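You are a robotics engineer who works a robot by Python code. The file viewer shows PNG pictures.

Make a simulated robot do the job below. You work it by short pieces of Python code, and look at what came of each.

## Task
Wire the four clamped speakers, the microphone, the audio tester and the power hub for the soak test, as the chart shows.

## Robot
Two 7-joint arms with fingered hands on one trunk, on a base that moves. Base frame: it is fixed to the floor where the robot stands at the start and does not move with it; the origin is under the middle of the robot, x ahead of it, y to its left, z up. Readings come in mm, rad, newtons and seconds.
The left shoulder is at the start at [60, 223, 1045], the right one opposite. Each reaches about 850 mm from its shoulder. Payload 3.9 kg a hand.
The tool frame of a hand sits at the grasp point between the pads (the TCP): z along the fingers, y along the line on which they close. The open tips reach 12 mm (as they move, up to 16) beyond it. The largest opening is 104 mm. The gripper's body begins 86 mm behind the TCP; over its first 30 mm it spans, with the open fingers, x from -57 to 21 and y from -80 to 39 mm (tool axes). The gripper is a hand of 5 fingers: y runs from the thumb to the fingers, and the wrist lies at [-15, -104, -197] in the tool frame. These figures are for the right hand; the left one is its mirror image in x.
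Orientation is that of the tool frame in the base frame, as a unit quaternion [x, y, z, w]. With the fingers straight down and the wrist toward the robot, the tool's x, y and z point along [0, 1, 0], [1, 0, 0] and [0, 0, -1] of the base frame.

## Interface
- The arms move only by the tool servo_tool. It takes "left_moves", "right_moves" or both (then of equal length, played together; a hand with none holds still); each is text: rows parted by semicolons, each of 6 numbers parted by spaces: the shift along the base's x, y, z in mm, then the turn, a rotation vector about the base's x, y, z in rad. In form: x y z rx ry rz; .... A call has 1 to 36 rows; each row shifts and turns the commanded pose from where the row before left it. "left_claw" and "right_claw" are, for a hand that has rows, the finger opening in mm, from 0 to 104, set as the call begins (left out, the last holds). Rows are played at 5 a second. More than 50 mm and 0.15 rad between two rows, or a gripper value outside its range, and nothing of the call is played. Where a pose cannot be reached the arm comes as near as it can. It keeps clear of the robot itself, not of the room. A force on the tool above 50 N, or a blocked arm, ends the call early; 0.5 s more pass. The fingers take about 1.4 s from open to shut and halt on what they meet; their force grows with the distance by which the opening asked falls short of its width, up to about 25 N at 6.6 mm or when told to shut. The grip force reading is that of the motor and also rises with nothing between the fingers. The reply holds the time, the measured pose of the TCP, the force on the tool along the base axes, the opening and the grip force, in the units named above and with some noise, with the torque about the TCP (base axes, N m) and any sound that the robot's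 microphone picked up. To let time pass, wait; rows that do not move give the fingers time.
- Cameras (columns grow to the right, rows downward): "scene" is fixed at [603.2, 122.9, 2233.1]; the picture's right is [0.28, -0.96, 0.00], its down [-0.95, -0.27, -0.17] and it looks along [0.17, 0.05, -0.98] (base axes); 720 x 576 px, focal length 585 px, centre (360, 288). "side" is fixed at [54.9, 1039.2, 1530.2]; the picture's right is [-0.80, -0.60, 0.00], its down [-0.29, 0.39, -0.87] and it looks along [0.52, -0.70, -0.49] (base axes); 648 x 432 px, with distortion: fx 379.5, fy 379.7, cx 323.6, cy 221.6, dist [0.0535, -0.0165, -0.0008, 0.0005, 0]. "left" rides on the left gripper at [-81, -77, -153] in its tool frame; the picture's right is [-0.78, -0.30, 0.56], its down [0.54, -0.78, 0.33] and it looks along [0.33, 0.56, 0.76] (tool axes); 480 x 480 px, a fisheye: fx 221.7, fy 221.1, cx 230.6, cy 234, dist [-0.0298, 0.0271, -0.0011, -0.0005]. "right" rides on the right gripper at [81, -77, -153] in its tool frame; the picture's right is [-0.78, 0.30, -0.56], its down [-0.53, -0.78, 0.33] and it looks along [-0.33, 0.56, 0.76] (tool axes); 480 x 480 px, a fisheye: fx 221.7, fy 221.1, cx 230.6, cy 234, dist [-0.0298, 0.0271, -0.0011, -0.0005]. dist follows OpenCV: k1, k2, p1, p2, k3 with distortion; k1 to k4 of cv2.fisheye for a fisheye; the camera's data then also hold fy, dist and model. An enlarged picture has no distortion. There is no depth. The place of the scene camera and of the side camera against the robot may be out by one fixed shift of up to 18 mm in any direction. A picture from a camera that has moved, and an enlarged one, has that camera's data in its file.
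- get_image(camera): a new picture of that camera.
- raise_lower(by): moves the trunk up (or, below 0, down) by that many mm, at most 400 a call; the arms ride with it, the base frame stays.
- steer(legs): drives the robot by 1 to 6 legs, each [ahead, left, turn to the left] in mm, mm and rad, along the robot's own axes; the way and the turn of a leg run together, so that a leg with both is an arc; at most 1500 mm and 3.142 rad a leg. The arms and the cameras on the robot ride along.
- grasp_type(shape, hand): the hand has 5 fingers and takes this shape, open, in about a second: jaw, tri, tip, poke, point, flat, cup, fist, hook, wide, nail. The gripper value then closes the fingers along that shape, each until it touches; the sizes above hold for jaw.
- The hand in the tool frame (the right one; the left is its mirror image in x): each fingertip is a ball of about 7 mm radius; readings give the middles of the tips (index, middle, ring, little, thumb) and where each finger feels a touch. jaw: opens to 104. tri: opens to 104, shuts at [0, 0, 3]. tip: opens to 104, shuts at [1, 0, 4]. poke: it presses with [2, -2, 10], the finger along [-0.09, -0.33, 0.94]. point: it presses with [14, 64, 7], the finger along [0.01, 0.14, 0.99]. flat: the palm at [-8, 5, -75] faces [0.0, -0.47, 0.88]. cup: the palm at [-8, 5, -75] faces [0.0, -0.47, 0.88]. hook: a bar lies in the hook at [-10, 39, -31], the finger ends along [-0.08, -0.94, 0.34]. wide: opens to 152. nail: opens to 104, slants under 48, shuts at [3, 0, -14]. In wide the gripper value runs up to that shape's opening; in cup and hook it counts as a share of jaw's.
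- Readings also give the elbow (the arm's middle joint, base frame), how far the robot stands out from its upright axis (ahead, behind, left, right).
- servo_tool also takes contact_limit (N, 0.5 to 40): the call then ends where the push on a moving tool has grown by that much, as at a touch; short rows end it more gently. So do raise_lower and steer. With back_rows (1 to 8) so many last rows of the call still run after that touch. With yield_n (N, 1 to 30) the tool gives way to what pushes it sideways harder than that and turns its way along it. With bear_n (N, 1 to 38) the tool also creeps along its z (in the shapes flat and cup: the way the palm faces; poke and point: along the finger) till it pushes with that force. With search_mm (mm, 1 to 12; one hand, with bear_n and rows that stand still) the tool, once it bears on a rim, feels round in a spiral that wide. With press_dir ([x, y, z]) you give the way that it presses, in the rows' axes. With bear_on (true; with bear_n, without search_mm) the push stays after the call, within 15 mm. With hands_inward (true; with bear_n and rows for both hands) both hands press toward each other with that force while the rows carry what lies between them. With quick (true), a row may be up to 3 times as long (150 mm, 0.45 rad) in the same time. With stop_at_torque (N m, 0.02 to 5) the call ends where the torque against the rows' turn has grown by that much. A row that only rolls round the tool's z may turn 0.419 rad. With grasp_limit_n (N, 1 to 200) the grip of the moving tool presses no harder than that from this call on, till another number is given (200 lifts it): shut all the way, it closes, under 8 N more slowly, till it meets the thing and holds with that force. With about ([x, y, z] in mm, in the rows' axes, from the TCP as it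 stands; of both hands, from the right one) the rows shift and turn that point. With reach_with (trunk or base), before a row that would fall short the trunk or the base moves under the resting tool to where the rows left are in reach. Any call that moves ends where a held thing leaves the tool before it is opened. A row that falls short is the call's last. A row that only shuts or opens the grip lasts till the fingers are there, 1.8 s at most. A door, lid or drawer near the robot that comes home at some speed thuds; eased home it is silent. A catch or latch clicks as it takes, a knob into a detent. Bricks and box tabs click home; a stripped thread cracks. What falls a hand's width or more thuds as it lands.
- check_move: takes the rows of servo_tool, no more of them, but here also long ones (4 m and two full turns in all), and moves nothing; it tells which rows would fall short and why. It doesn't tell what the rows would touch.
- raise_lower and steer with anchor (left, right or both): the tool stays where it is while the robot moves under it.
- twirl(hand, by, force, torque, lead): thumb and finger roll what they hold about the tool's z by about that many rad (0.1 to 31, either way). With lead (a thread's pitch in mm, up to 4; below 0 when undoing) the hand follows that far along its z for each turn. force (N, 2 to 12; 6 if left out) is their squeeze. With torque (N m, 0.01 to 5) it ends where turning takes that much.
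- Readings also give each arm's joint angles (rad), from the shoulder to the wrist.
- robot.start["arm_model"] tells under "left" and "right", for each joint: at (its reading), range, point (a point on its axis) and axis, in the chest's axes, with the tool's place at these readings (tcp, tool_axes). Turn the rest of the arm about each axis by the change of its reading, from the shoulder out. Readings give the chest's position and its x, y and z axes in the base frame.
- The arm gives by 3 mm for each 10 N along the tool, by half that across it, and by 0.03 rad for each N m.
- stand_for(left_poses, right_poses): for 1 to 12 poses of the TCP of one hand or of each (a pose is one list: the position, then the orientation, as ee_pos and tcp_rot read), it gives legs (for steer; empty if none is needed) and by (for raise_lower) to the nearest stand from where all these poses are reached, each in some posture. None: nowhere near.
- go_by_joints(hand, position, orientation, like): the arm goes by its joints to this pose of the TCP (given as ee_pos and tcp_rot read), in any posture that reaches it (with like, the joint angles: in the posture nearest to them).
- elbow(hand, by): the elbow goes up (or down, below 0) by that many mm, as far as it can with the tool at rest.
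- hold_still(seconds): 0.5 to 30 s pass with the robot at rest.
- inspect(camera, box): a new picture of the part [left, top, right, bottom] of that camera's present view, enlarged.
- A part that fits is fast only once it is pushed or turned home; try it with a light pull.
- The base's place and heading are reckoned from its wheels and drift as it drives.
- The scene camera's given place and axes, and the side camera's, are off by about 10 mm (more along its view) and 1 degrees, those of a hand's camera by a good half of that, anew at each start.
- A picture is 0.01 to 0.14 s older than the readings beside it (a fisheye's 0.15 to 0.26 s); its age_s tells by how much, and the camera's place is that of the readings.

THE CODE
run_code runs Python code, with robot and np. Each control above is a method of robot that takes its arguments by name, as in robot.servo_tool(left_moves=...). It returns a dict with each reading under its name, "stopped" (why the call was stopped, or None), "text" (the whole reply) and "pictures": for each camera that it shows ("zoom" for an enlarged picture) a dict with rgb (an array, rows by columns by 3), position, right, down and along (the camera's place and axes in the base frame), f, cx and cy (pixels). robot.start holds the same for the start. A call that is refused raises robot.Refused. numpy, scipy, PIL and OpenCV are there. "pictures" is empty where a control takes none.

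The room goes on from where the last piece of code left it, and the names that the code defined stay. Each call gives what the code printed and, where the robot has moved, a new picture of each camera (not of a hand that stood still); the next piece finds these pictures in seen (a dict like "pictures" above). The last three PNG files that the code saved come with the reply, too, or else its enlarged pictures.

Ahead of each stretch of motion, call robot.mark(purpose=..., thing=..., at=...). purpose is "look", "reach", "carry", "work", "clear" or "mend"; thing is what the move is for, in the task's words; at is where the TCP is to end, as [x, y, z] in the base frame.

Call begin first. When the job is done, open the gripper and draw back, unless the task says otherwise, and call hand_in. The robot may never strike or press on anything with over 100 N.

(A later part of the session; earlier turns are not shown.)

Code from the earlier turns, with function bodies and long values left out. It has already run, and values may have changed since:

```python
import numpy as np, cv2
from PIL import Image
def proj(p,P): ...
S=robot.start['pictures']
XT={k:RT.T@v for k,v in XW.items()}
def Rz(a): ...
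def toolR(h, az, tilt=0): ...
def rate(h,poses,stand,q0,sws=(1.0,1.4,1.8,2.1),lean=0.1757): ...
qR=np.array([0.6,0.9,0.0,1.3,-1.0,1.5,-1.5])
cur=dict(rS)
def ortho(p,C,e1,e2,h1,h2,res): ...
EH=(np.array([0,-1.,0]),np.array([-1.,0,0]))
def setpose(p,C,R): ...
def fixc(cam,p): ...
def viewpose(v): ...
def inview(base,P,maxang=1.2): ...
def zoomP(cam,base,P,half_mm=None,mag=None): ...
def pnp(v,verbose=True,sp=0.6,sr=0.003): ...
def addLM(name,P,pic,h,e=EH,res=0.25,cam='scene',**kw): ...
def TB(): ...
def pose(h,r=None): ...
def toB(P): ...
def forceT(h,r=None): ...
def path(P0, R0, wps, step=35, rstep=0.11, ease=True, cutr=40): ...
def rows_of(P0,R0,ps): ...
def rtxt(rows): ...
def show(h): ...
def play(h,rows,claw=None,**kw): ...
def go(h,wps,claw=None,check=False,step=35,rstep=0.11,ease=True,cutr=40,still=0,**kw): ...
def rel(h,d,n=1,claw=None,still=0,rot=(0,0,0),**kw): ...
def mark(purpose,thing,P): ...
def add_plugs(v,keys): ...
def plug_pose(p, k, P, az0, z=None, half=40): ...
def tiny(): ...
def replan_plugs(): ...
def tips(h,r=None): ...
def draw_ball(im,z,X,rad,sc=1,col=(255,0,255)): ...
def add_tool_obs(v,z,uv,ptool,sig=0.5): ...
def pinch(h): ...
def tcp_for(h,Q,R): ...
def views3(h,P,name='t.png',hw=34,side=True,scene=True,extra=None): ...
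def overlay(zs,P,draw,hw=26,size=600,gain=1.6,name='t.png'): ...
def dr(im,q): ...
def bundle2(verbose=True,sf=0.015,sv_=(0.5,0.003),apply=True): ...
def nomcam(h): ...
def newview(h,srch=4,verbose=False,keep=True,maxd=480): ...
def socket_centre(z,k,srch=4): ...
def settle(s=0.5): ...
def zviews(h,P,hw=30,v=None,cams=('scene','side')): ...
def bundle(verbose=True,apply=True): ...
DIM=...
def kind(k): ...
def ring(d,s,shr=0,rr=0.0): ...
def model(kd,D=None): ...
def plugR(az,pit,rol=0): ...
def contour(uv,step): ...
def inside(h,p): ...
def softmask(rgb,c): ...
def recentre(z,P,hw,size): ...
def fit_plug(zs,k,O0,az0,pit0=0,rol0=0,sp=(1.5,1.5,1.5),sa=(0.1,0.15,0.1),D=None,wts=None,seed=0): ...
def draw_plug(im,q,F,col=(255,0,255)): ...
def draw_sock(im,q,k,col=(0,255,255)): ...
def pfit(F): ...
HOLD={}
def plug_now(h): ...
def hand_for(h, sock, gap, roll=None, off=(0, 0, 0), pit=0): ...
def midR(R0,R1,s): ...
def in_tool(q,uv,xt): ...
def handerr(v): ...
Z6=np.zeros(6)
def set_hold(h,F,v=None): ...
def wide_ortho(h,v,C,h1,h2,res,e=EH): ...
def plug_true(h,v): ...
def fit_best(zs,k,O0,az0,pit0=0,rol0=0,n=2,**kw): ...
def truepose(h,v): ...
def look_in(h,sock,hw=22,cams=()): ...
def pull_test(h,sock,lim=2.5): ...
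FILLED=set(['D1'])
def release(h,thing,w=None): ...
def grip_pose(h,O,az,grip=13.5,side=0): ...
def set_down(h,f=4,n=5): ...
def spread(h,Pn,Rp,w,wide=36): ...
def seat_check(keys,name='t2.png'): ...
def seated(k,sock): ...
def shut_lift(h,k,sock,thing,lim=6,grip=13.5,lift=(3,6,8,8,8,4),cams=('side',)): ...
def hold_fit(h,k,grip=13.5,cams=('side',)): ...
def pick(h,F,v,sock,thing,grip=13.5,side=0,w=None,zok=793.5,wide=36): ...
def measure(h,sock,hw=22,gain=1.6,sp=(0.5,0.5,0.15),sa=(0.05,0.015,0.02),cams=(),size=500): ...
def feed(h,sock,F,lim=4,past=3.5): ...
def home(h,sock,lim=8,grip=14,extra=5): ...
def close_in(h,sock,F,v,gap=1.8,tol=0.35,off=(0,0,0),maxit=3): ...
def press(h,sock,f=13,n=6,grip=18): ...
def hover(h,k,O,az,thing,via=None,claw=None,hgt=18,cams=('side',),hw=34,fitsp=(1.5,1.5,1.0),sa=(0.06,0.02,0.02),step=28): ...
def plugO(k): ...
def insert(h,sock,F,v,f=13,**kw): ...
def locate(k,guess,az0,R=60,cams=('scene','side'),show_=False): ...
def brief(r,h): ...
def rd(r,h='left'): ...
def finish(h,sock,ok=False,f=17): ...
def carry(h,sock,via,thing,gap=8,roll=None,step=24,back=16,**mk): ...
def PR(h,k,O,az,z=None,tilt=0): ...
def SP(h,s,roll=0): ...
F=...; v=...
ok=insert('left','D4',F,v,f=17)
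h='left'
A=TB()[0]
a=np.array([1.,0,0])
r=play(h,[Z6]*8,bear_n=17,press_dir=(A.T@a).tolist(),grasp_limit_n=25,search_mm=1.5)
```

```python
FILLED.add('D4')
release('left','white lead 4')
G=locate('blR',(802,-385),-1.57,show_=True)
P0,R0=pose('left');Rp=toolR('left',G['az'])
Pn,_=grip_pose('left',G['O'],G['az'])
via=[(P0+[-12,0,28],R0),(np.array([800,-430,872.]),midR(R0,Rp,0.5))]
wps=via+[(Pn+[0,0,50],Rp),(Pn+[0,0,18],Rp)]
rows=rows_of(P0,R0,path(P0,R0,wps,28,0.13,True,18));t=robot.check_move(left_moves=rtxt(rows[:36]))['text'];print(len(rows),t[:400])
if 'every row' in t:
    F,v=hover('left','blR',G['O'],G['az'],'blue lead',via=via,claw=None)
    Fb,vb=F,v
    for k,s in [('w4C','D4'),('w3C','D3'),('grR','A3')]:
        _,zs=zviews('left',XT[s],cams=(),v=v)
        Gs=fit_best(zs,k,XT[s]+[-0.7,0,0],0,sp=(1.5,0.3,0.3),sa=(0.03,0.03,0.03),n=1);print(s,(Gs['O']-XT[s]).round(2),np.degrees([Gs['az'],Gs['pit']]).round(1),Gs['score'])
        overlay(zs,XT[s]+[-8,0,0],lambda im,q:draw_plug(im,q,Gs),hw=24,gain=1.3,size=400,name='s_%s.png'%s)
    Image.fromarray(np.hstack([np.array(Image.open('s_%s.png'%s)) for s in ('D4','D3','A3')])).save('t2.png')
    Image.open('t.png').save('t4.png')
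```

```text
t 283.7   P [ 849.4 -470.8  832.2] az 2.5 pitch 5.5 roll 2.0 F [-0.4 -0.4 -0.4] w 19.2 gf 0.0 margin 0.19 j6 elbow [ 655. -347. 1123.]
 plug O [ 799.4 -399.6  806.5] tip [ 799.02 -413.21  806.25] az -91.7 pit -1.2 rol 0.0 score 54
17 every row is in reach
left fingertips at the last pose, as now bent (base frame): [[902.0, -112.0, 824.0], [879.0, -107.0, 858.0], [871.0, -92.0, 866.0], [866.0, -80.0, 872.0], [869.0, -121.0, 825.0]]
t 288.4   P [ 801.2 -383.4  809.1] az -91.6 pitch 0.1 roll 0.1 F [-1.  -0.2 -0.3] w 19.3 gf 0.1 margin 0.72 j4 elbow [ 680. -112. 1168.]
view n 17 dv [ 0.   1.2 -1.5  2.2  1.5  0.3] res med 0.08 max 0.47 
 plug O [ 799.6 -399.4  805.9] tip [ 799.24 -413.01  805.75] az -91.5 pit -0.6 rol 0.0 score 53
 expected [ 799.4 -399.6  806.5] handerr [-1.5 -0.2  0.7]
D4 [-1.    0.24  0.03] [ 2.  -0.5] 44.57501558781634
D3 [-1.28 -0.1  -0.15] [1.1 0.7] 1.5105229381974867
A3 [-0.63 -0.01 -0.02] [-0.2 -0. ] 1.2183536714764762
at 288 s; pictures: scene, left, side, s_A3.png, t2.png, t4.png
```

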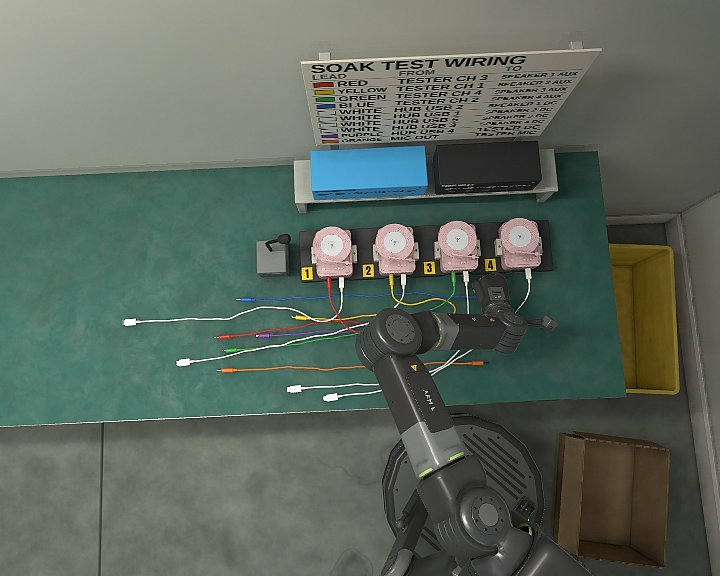

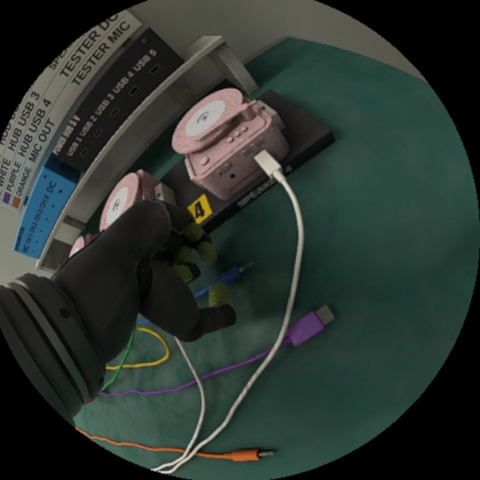

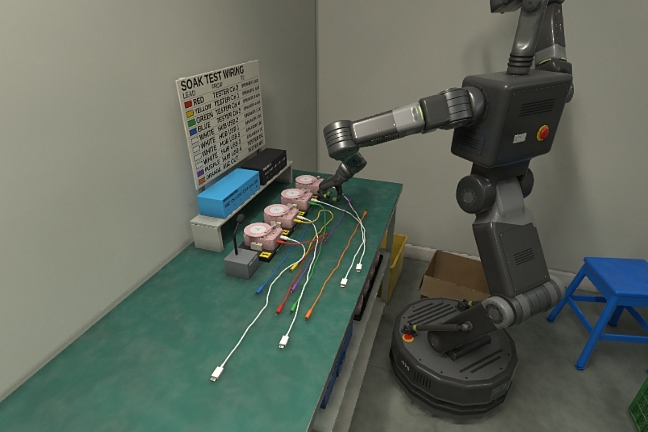

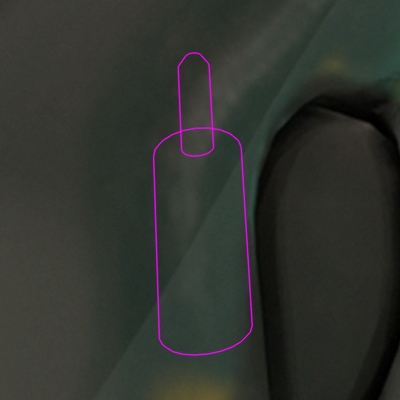

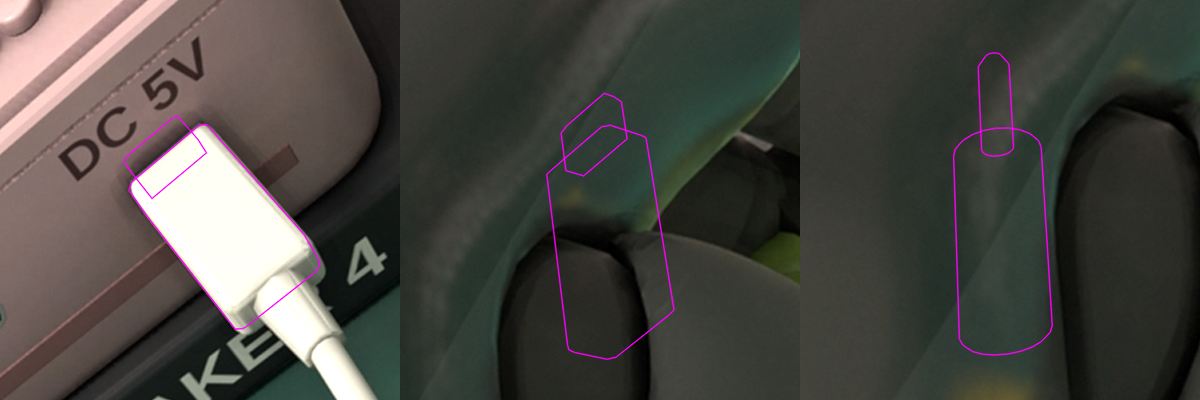

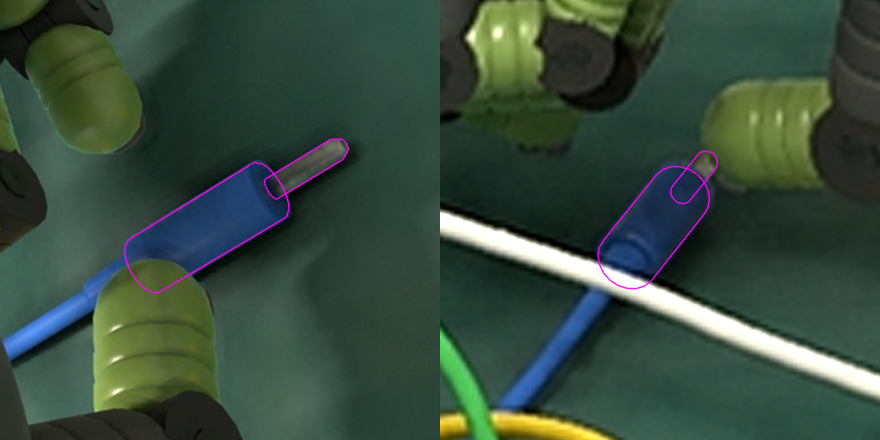

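```python
F=pick('left',Fb,vb,'A4','blue lead',grip=15)
```

```text
t 289.8   P [ 802.9 -382.7  797.4] az -91.6 pitch 0.3 roll 0.0 F [-0.3 -0.3 -0.5] w 15.9 gf 0.0 margin 0.75 j4 elbow [ 673. -114. 1166.]
t 291.3   P [ 803.2 -383.1  792. ] az -91.6 pitch 0.3 roll 0.1 F [ 0.6 -0.8  4. ] w 16.0 gf 0.0 margin 0.77 j4 elbow [ 675. -114. 1163.]
    mean force: [-0.35, 0.02, 2.15] touch: [[-5.7, 16.4, -7.0], -, -, -, [-0.4, -14.0, -7.1]]
t 293.1   P [ 804.4 -380.6  791.9] az -91.6 pitch 0.3 roll 0.0 F [ 1.2 -0.3  3. ] w 6.4 gf 6.4 margin 0.77 j4 elbow [ 675. -114. 1163.]
    mean force: [0.89, 0.45, 3.12] touch: [[-5.7, 7.4, -11.2], -, -, -, [-3.3, -6.1, -14.1]]
t 295.0   P [ 803.2 -381.5  827.5] az -91.5 pitch -0.3 roll -0.0 F [-0.5  0.7  0. ] w 4.6 gf 6.3 margin 0.68 j4 elbow [ 675. -101. 1178.]
    mean force: [-0.1, 0.18, -0.2] touch: [[-3.2, 3.3, -11.0], -, -, -, [-2.9, -5.5, -12.6]]
view n 16 dv [-0.1  1.1 -1.2 -0.3  0.1 -0.8] res med 0.07 max 0.29 
 plug O [ 800.4 -399.9  840.4] tip [ 799.79 -413.52  840.42] az -92.5 pit -0.1 rol 0.0 score 41
 hold [-17.8  -2.6 -11.9] [-0.8 -0.1  0. ]
at 295 s; pictures: scene, left, side, t.png
```

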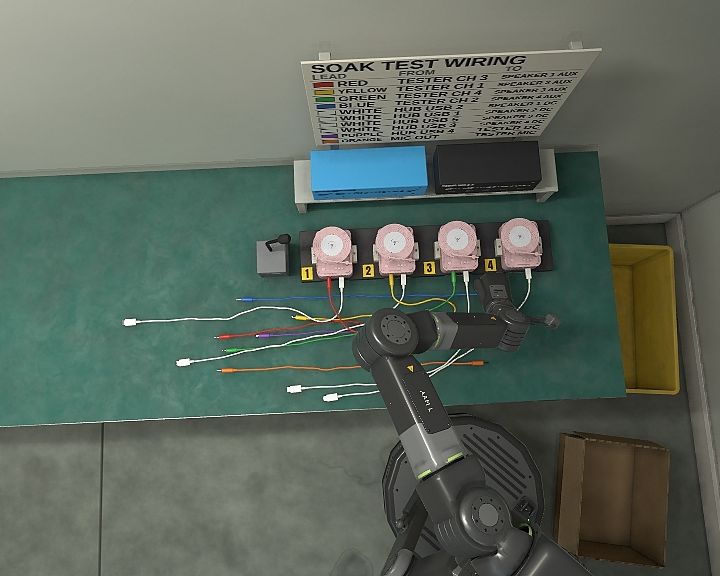

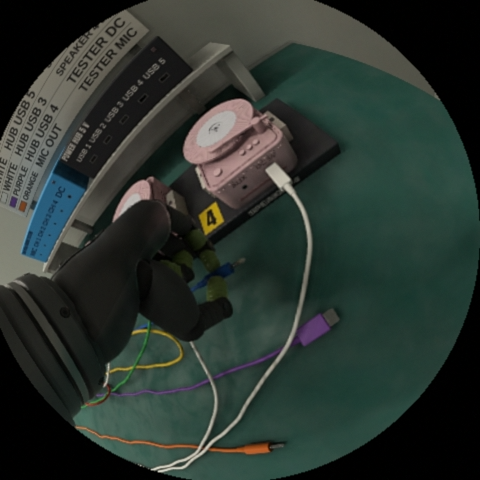

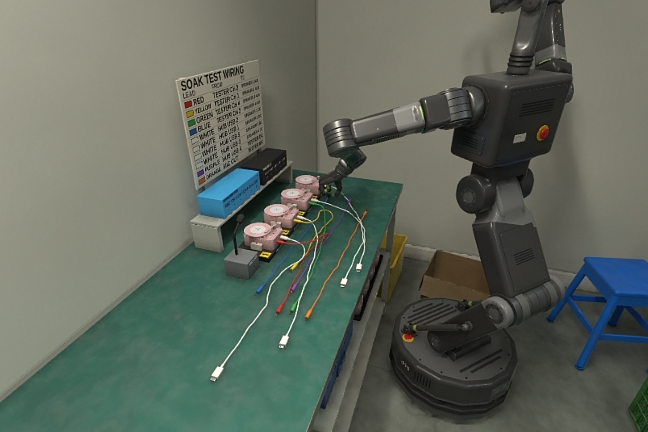

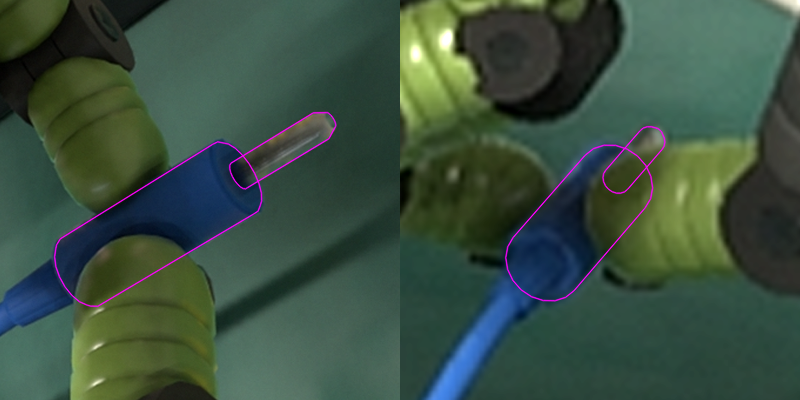

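```python
out=carry('left','A4',[((790,-412,838),0.4),((788,-438,838),0.88)],'blue lead',roll=-0.26,back=14)
if out: F,v,zs,N=out
```

```text
t 299.3   P [ 821.4 -441.9  829.4] az 1.1 pitch -0.2 roll -14.8 F [ 0.4 -0.3 -0.9] w 5.6 gf 6.0 margin 0.20 j7 elbow [ 684. -227. 1129.]
    mean force: [0.24, 0.32, -0.45] touch: [[-1.0, 3.2, -10.5], -, -, -, [-3.8, -6.0, -12.8]]
view n 11 dv [-0.2 -0.3  0.2  2.2  1.4 -1.2] res med 0.10 max 0.14 
 plug O [ 839.  -442.5  841.5] tip [ 852.62 -443.33  841.11] az -3.7 pit -1.6 rol -14.7 score 33
 moved in hand [-0.2 -2.  -1. ] [-3.8 -2. ] tip-socket [-7.92 -1.59  0.13] handerr [ 0.4  0.6 -0.2]
at 299 s; pictures: scene, left, side, t.png
```

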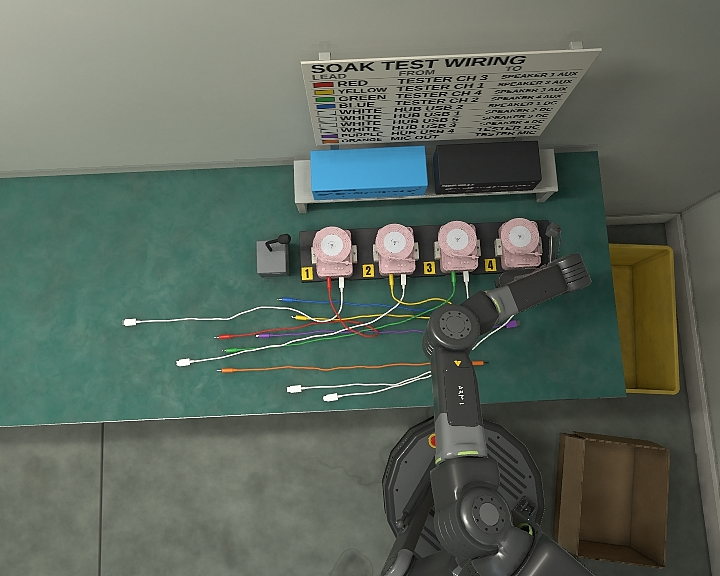

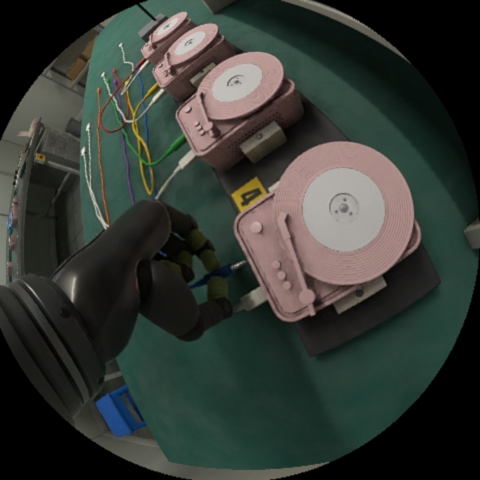

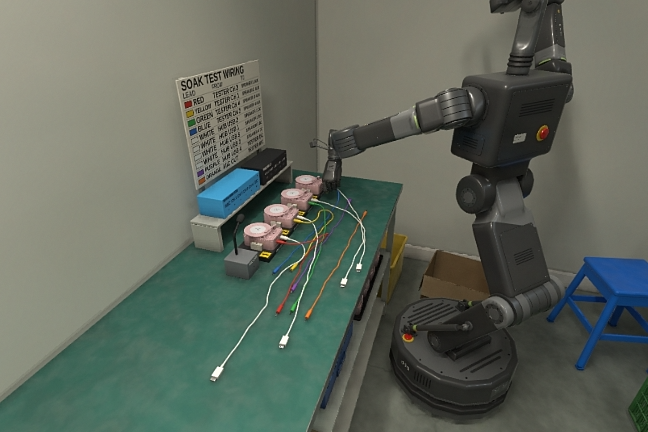

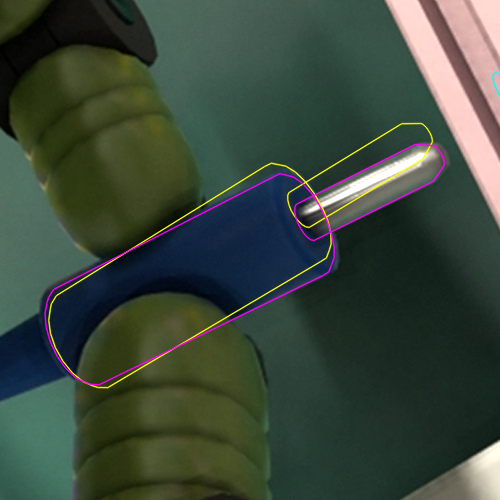

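```python
ok=insert('left','A4',F,v,f=17)
print(ok);
if ok: tiny()
```

```text
t 300.6   P [ 828.7 -443.8  827.4] az 4.4 pitch 1.3 roll -14.9 F [-0.8 -0.8  0.8] w 5.6 gf 6.2 margin 0.15 j7 elbow [ 683. -230. 1127.]
view n 10 dv [-0.8  0.4  0.5  0.7  0.5  0.8] res med 0.12 max 0.27 
  tip-socket [-1.76 -0.39 -0.7 ] az -0.4 pit -0.1 rol -14.7
t 302.3   P [ 826.  -443.8  827.9] az 4.4 pitch 1.4 roll -14.9 F [-0.   0.9  0.5] w 5.5 gf 5.9 margin 0.15 j7 elbow [ 683. -230. 1127.]
view n 11 dv [ 0.3 -0.3  0.3  1.6  1.9  0.9] res med 0.11 max 0.22 
  tip-socket [-2.25 -0.39 -0.07] az -0.4 pit -0.0 rol -14.7
t 303.4   P [ 827.9 -441.6  829.7] az 4.4 pitch 1.3 roll -14.9 F [ 0.4 -0.4  0.2] w 5.0 gf 5.9 margin 0.15 j7 elbow [ 685. -229. 1128.]
view n 11 dv [-0.   0.6  0.9 -0.   1.5 -2.2] res med 0.12 max 0.23 
  tip-socket [-1.95  0.97  0.49] az -0.4 pit -0.1 rol -14.7
t 306.2 stopped in row 11 (left hand): the force on the tool changed  P [ 837.6 -442.4  828.7] az 4.4 pitch 1.4 roll -14.9 F [ 1.1 -0.2 -0.2] w 5.1 gf 6.1 margin 0.19 j7 elbow [ 683. -232. 1129.]
depth by hand 7.8
t 308.3  heard: snap  P [ 845.8 -444.   828. ] az 4.0 pitch 1.1 roll -14.7 F [-15.2  -0.5  -0.7] w 2.7 gf 25.0 margin 0.24 j7 elbow [ 681. -242. 1128.]
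    mean force: [-8.78, -3.46, 0.1] touch: [[-1.4, 3.9, -9.8], -, -, -, [-1.7, -5.6, -12.9]]
to home -2.4
t 309.8   P [ 842.1 -445.   829.5] az 4.1 pitch 1.4 roll -14.9 F [ 2.4 -3.2  0.2] w 2.9 gf 25.3 margin 0.21 j7 elbow [ 681. -240. 1126.]
    mean force: [-0.25, -2.44, -0.32] touch: [[-1.5, 3.1, -10.7], -, -, -, [-3.9, -5.6, -12.5]]
pull: moved -3.7 force 2.4
True
at 310 s; pictures: scene, left, side, t.png
```

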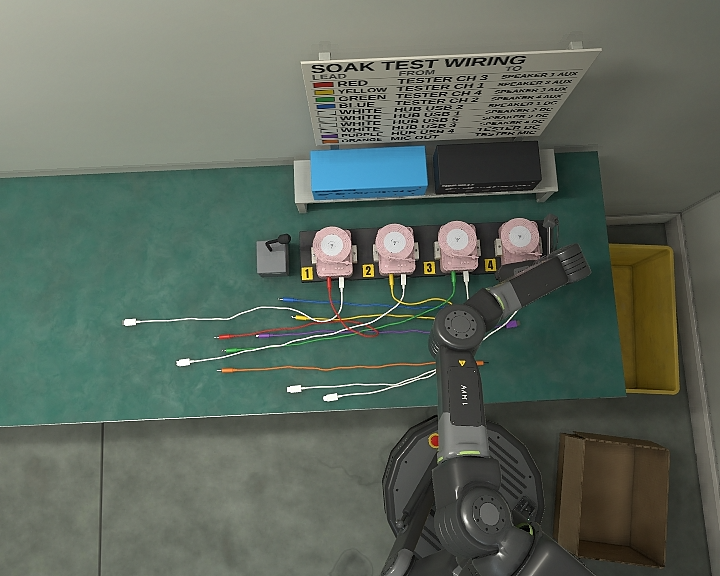

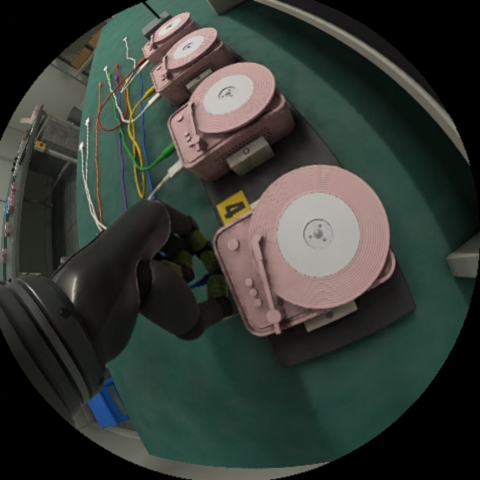

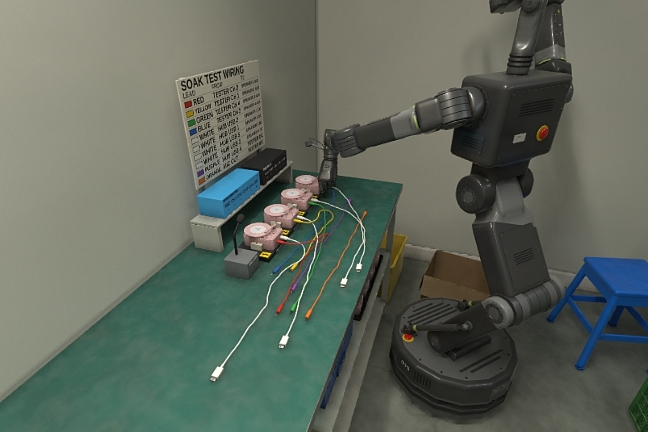

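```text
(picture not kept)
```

```python
release('left','blue lead')
print(cur['stands out'])
P0,R0=pose('left')
A,tt=TB();xb,yb,hb=cur['robot x, y, heading'];Bt=A@np.array([xb,yb,0])+tt;ht=hb+np.arctan2(A[1,0],A[0,0]);print(Bt,ht)
Pp=Bt+Rz(ht)@np.array([380,300,0]);Pp[2]=1010;Rp=toolR('left',ht-1.57+0.3);print(Pp)
wps=[(P0+[-6,6,34],R0),(np.array([790,-430,930.]),midR(R0,Rp,0.3)),(Pp,Rp)]
rows=rows_of(P0,R0,path(P0,R0,wps,40,0.14,True,18));t=robot.check_move(left_moves=rtxt(rows[:36]))['text'];print(len(rows),t[:400])
tiny()
```

```text
t 311.3   P [ 843.7 -443.   828.5] az 4.3 pitch 1.4 roll -15.0 F [ 0.1 -0.   0.4] w 16.5 gf 0.1 margin 0.21 j7 elbow [ 683. -236. 1124.]
[578.0, 320.0, 489.0, 360.0]
[ 222.483 -380.516    0.   ] -0.7524896184352702
[ 704.916 -421.234 1010.   ]
19 every row is in reach
left fingertips at the last pose, as now bent (base frame): [[820.0, -184.0, 1024.0], [801.0, -171.0, 1059.0], [800.0, -153.0, 1067.0], [801.0, -142.0, 1074.0], [788.0, -180.0, 1026.0]]
at 311 s; pictures: scene, left, side, t.png
```

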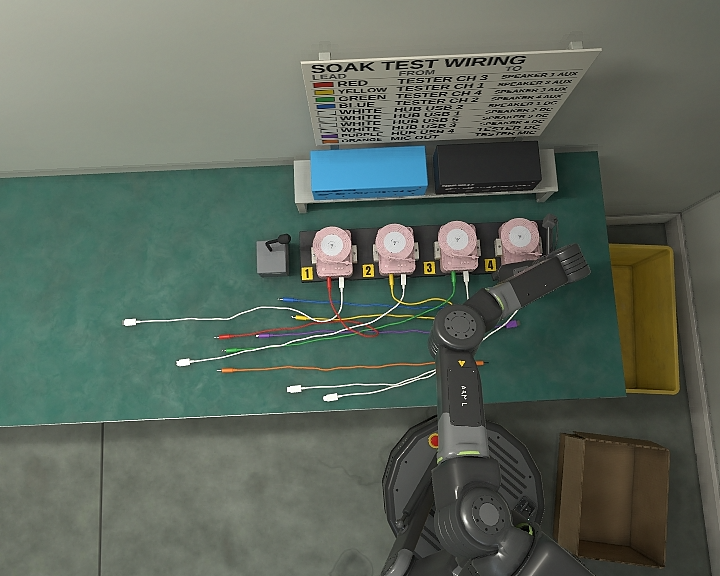

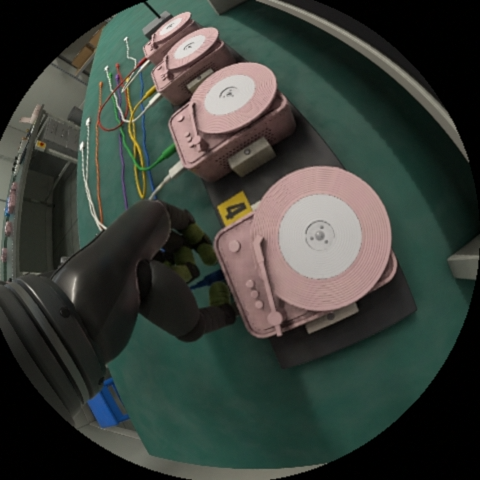

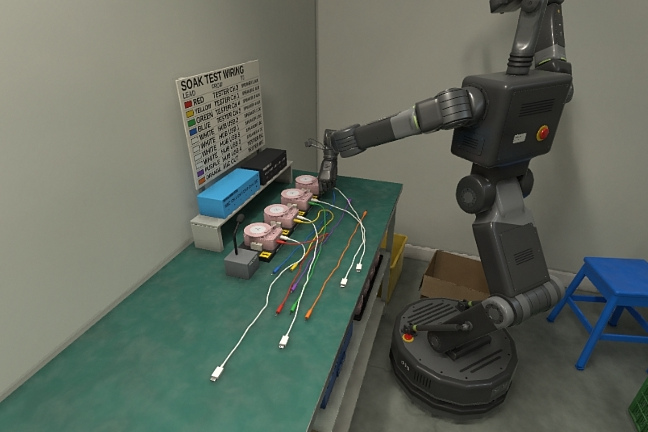

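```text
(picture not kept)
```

```python
Rp=toolR('left',-0.9);Pp=np.array([720,-425,1000.])
wps=[(P0+[-6,6,34],R0),(np.array([800,-430,925.]),midR(R0,Rp,0.3)),(Pp,Rp)]
mark('clear','blue lead',Pp)
r=go('left',wps,check=True,step=40,rstep=0.14,cutr=18,still=1)
print(cur['stands out'])
z=fixc('scene',zoomP('scene',fixc('scene',S['scene']),np.array([730,50,805.]),mag=3))
im,_=ortho(z,np.array([730,50,805.]),*EH,260,150,0.3);print(im.shape);Image.fromarray(im).save('t.png')
```

```text
12 rows: every row is in reach
left fingertips at the last pose, as now bent (base frame): [[831.0, -166.0, 1013.0], [811.0, -177.0, 1048.0], [795.0, -170.0, 1056.0], [786.0, -165.0, 1063.0], [814.0, -193.0, 1015.0]]
[578.0, 320.0, 489.0, 360.0]
(1001, 1735, 3)
at 311 s; pictures: scene, side, t.png
```

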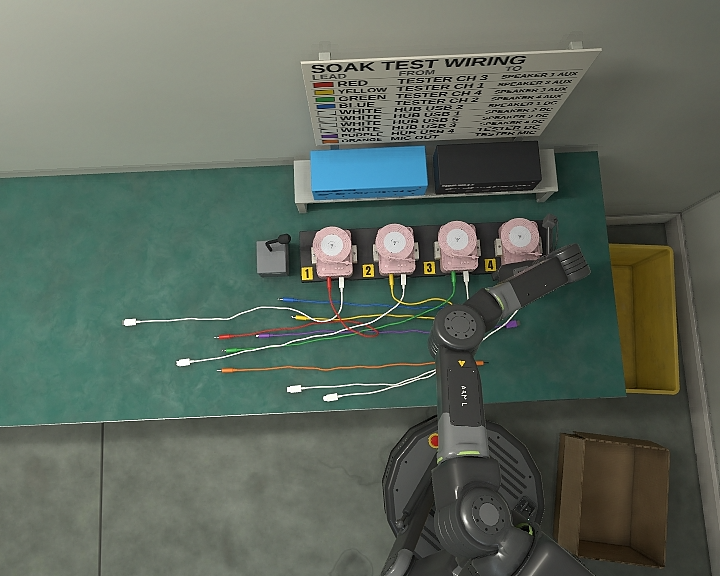

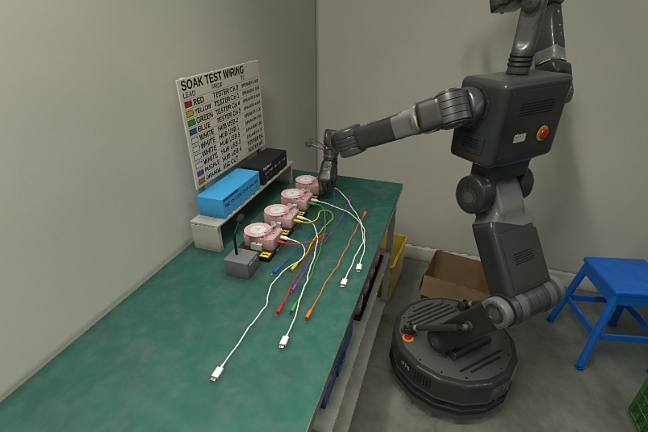

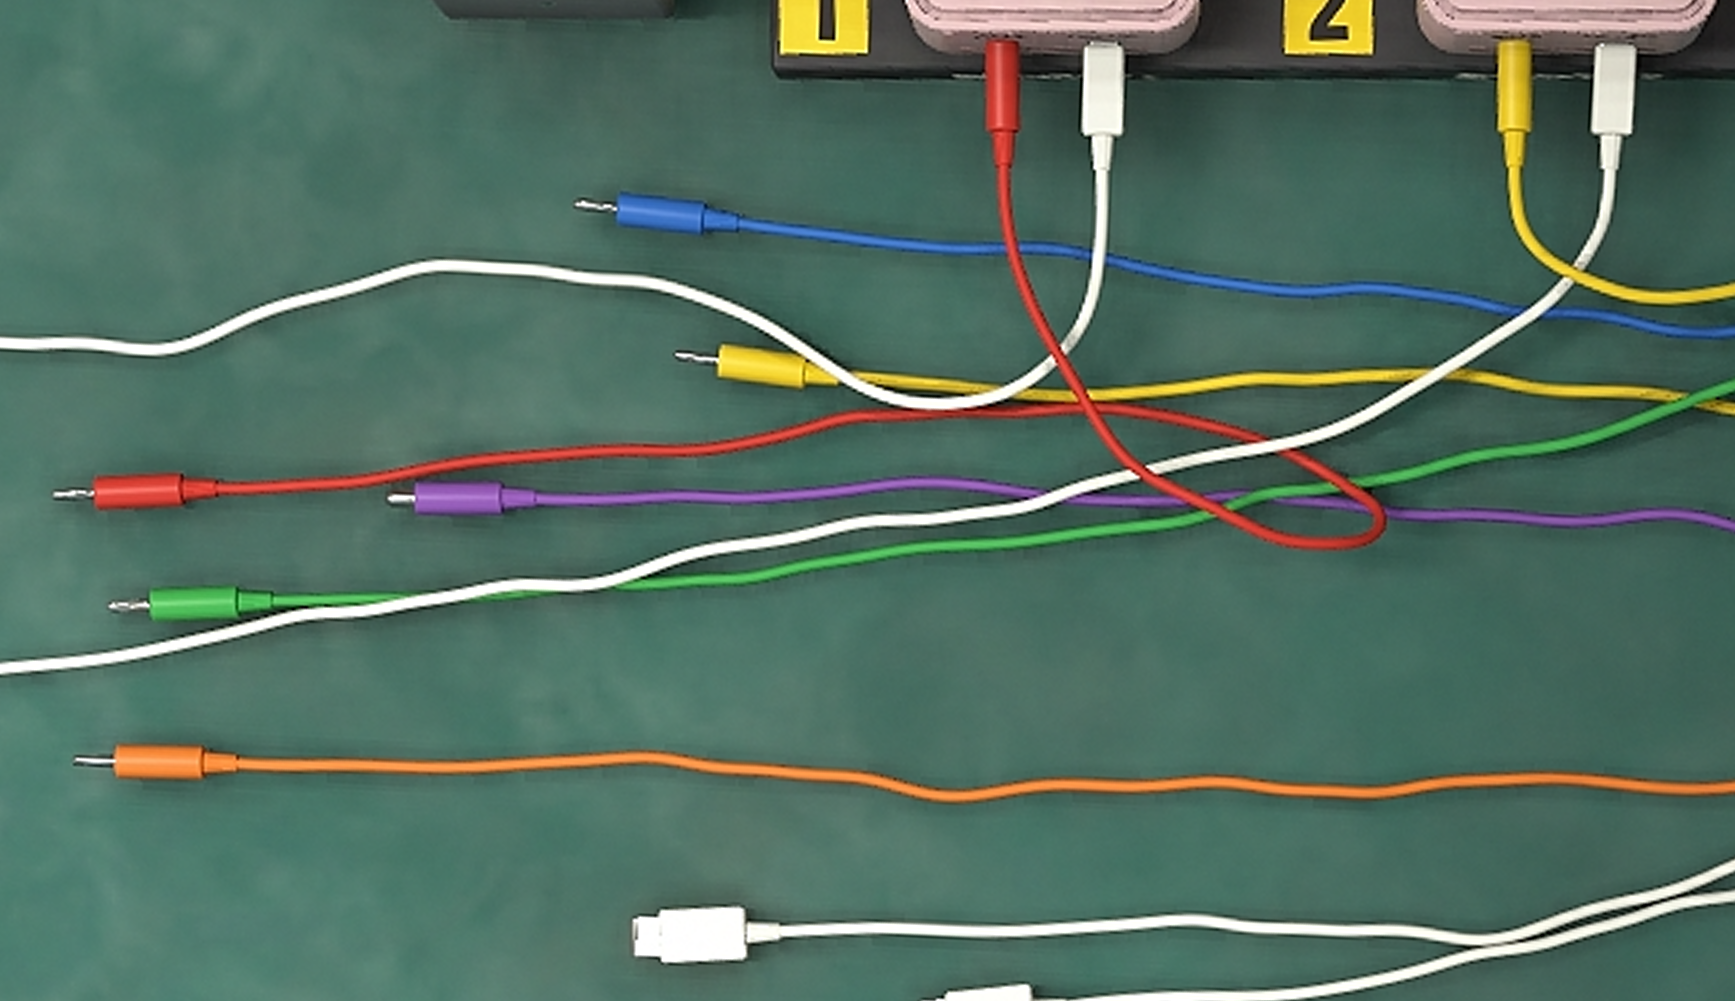

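```python
Rp=toolR('left',-1.3);Pp=np.array([720,-425,1000.])
wps=[(P0+[-6,6,34],R0),(np.array([800,-430,925.]),midR(R0,Rp,0.3)),(Pp,Rp)]
r=go('left',wps,step=40,rstep=0.14,cutr=18,still=1)
print(cur['stands out'],cur['left_fingertips'],DIM)
Q=pinch('left');z=fixc('side',zoomP('side',fixc('side',S['side']),Q,mag=6));P,R=pose('left')
def d(im,q):
    for y in range(-50,51,10):
        for zz in range(-50,1,10):
            u=proj(q,P+R@np.array([-2.8,y,zz]))[0];cv2.circle(im,(int(round(u[0])),int(round(u[1]))),2,(255,255,0) if (y or zz) else (255,0,0),-1)
overlay([z],Q+[0,0,10],d,hw=60,size=900,gain=1.5);print(z['along'],(Q-z['position'])/np.linalg.norm(Q-z['position']))
```

```text
t 314.7   P [ 719.8 -424.4 1000.3] az -74.1 pitch 0.1 roll 0.3 F [ 1.  -0.3  0.2] w 16.3 gf 0.0 margin 0.09 j6 elbow [ 698. -145. 1209.]
[435.0, 319.0, 560.0, 362.0] [[-2.9, 16.6, -13.4], [8.9, -4.3, -46.7], [25.2, -7.5, -55.8], [35.6, -8.2, -62.1], [-3.0, -16.2, -15.4]] {'J': {'body': (4.8,), 'L': 25.5, 'metal': (1.75,), 'ml': 13.6, 'ch': 1.5}, 'B': {'body': (4.8,), 'L': 25.5, 'metal': (2.75,), 'ml': 9.0, 'ch': 1.5}, 'C': {'body': (5.85, 3.25), 'L': 25.3, 'metal': (4.15, 1.25), 'ml': 6.8, 'ch': 1.0}, 'A': {'body': (7.9, 4.0), 'L': 25.3, 'metal': (6.0, 2.25), 'ml': 9.0, 'ch': 1.5}}
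[ 0.28  -0.823 -0.494] [ 0.23  -0.914 -0.333]
at 315 s; pictures: scene, left, side, t.png
```

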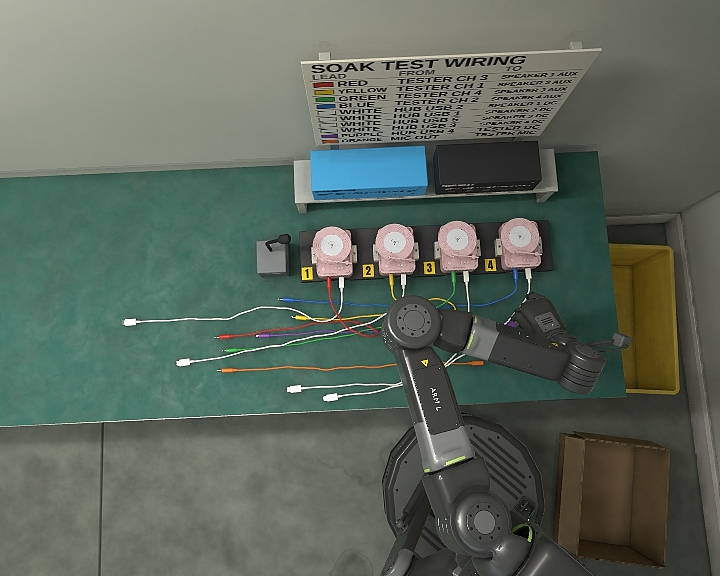

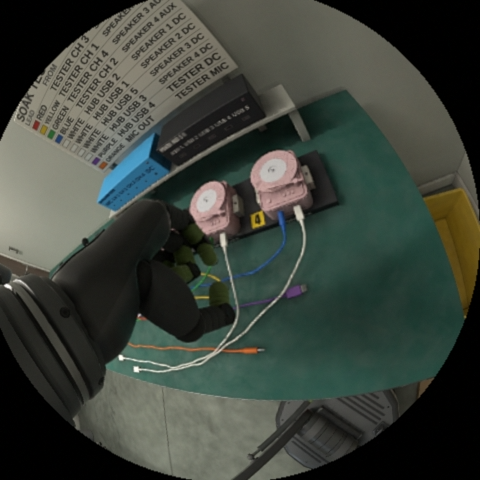

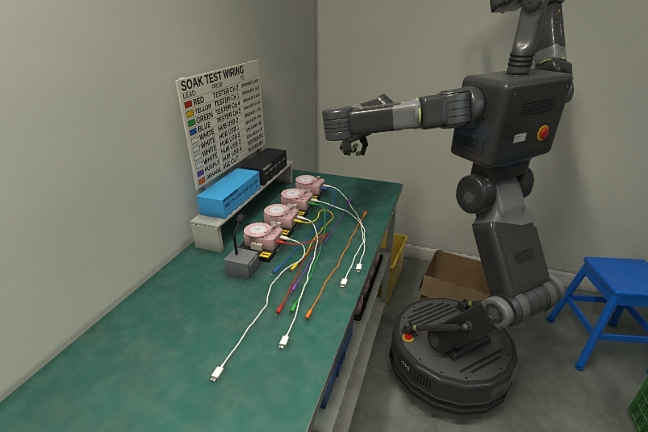

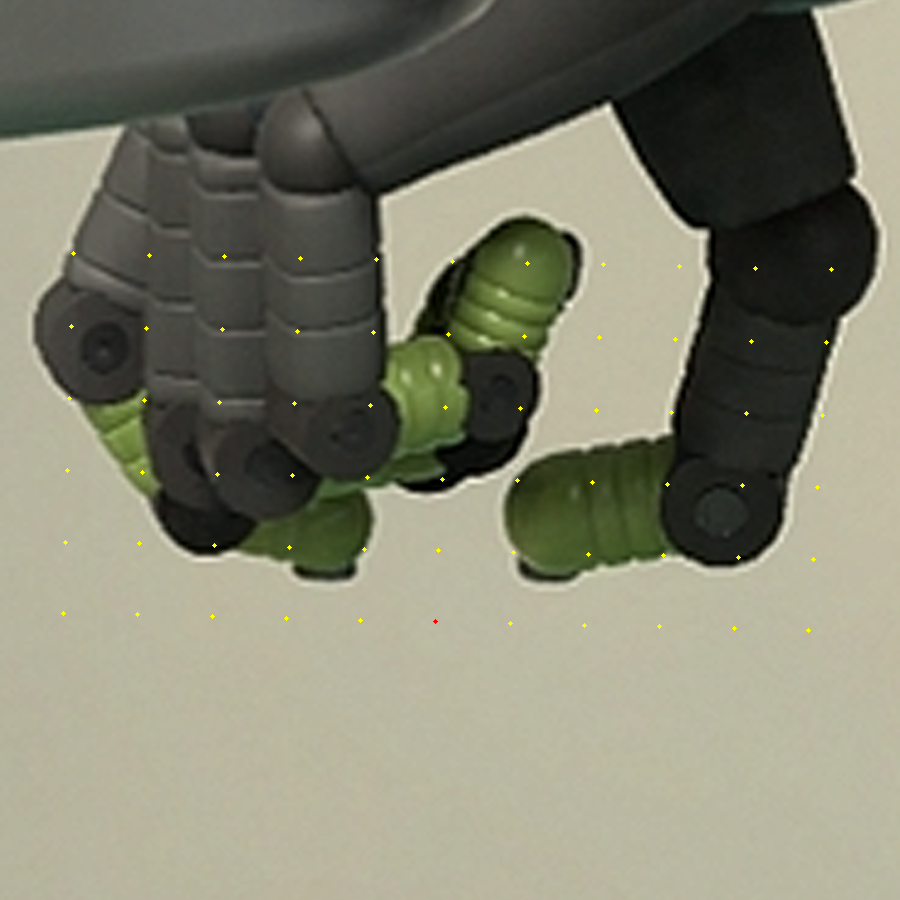

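```python
h='right'
pk=[PR(h,k,O,1.57) for k,O in [('w4A',(590,38)),('w3A',(608,118)),('w2A',(672,368)),('w1A',(780,503)),('reL',(735,283)),('yeL',(775,95)),('blL',(820,125))]]
sk=[SP(h,s) for s in ('U5','U3','U2','U1','TDC','CH3','CH1','MIC','MO')]
rv=[PR(h,'puR',(731,-442),-1.57),PR(h,'orR',(641,-352),-1.57)]
ps=pk+sk+rv
print(' '*18,' '.join('%5s'%p[0] for p in ps))
for st in [(235,-50,1.1),(235,0,1.1),(235,0,1.3),(235,50,1.2),(235,50,1.35),(235,100,1.2),(235,100,1.35),(235,130,1.35),(255,100,1.3),(255,50,1.2)]:
    T=rate(h,ps,st,qR,sws=(1.3,1.7,2.1),lean=0);print('%-18s'%str(st),' '.join('%5.2f'%x for x in T.max(1)))
tiny()
```

```text
w4A   w3A   w2A   w1A   reL   yeL   blL    U5    U3    U2    U1   TDC   CH3   CH1   MIC    MO   puR   orR
(235, -50, 1.1)     0.06  0.23  0.51 -1.00  0.39  0.25  0.34  0.39  0.43  0.45  0.41  0.46  0.45  0.39 -1.00  0.39  0.10  0.04
(235, 0, 1.1)       0.06  0.11  0.46 -1.00  0.33  0.13  0.23 -1.00  0.37  0.41  0.47  0.46  0.47  0.43  0.40  0.44  0.11  0.02
(235, 0, 1.3)      -0.04  0.17  0.42  0.33  0.35  0.01  0.13 -1.00  0.22  0.24  0.28  0.23  0.31  0.42  0.42  0.47  0.12  0.01
(235, 50, 1.2)      0.12  0.07  0.38  0.53  0.32 -0.05  0.07 -1.00  0.31  0.31  0.31  0.29  0.34  0.43  0.44  0.48  0.18  0.02
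(235, 50, 1.35)     0.08 -0.06  0.34  0.48  0.33 -0.14 -0.01 -1.00  0.16  0.16  0.18  0.26  0.21  0.29  0.27  0.50  0.19  0.04
(235, 100, 1.2)     0.10 -0.00  0.31  0.45  0.29 -0.16 -0.03 -1.00 -1.00  0.32  0.31  0.32  0.30  0.32  0.41  0.50 -1.00  0.05
(235, 100, 1.35)   -0.07  0.13  0.28  0.45  0.21 -0.24 -0.12 -1.00 -1.00  0.17  0.15  0.21  0.27  0.18  0.26  0.51 -1.00  0.08
(235, 130, 1.35)   -0.10  0.08  0.28  0.44  0.12 -0.21 -0.13 -1.00 -1.00 -1.00  0.16  0.18  0.26  0.21  0.17  0.52 -1.00  0.12
(255, 100, 1.3)    -0.02  0.08  0.30  0.43  0.24 -0.26 -0.11 -1.00  0.15  0.14  0.15  0.22  0.21  0.12  0.27  0.51 -1.00  0.06
(255, 50, 1.2)      0.09  0.08  0.40  0.52  0.30 -0.08  0.05 -1.00  0.26  0.28  0.30  0.24  0.31  0.26  0.33  0.49  0.15  0.02
at 315 s; pictures: t.png
```

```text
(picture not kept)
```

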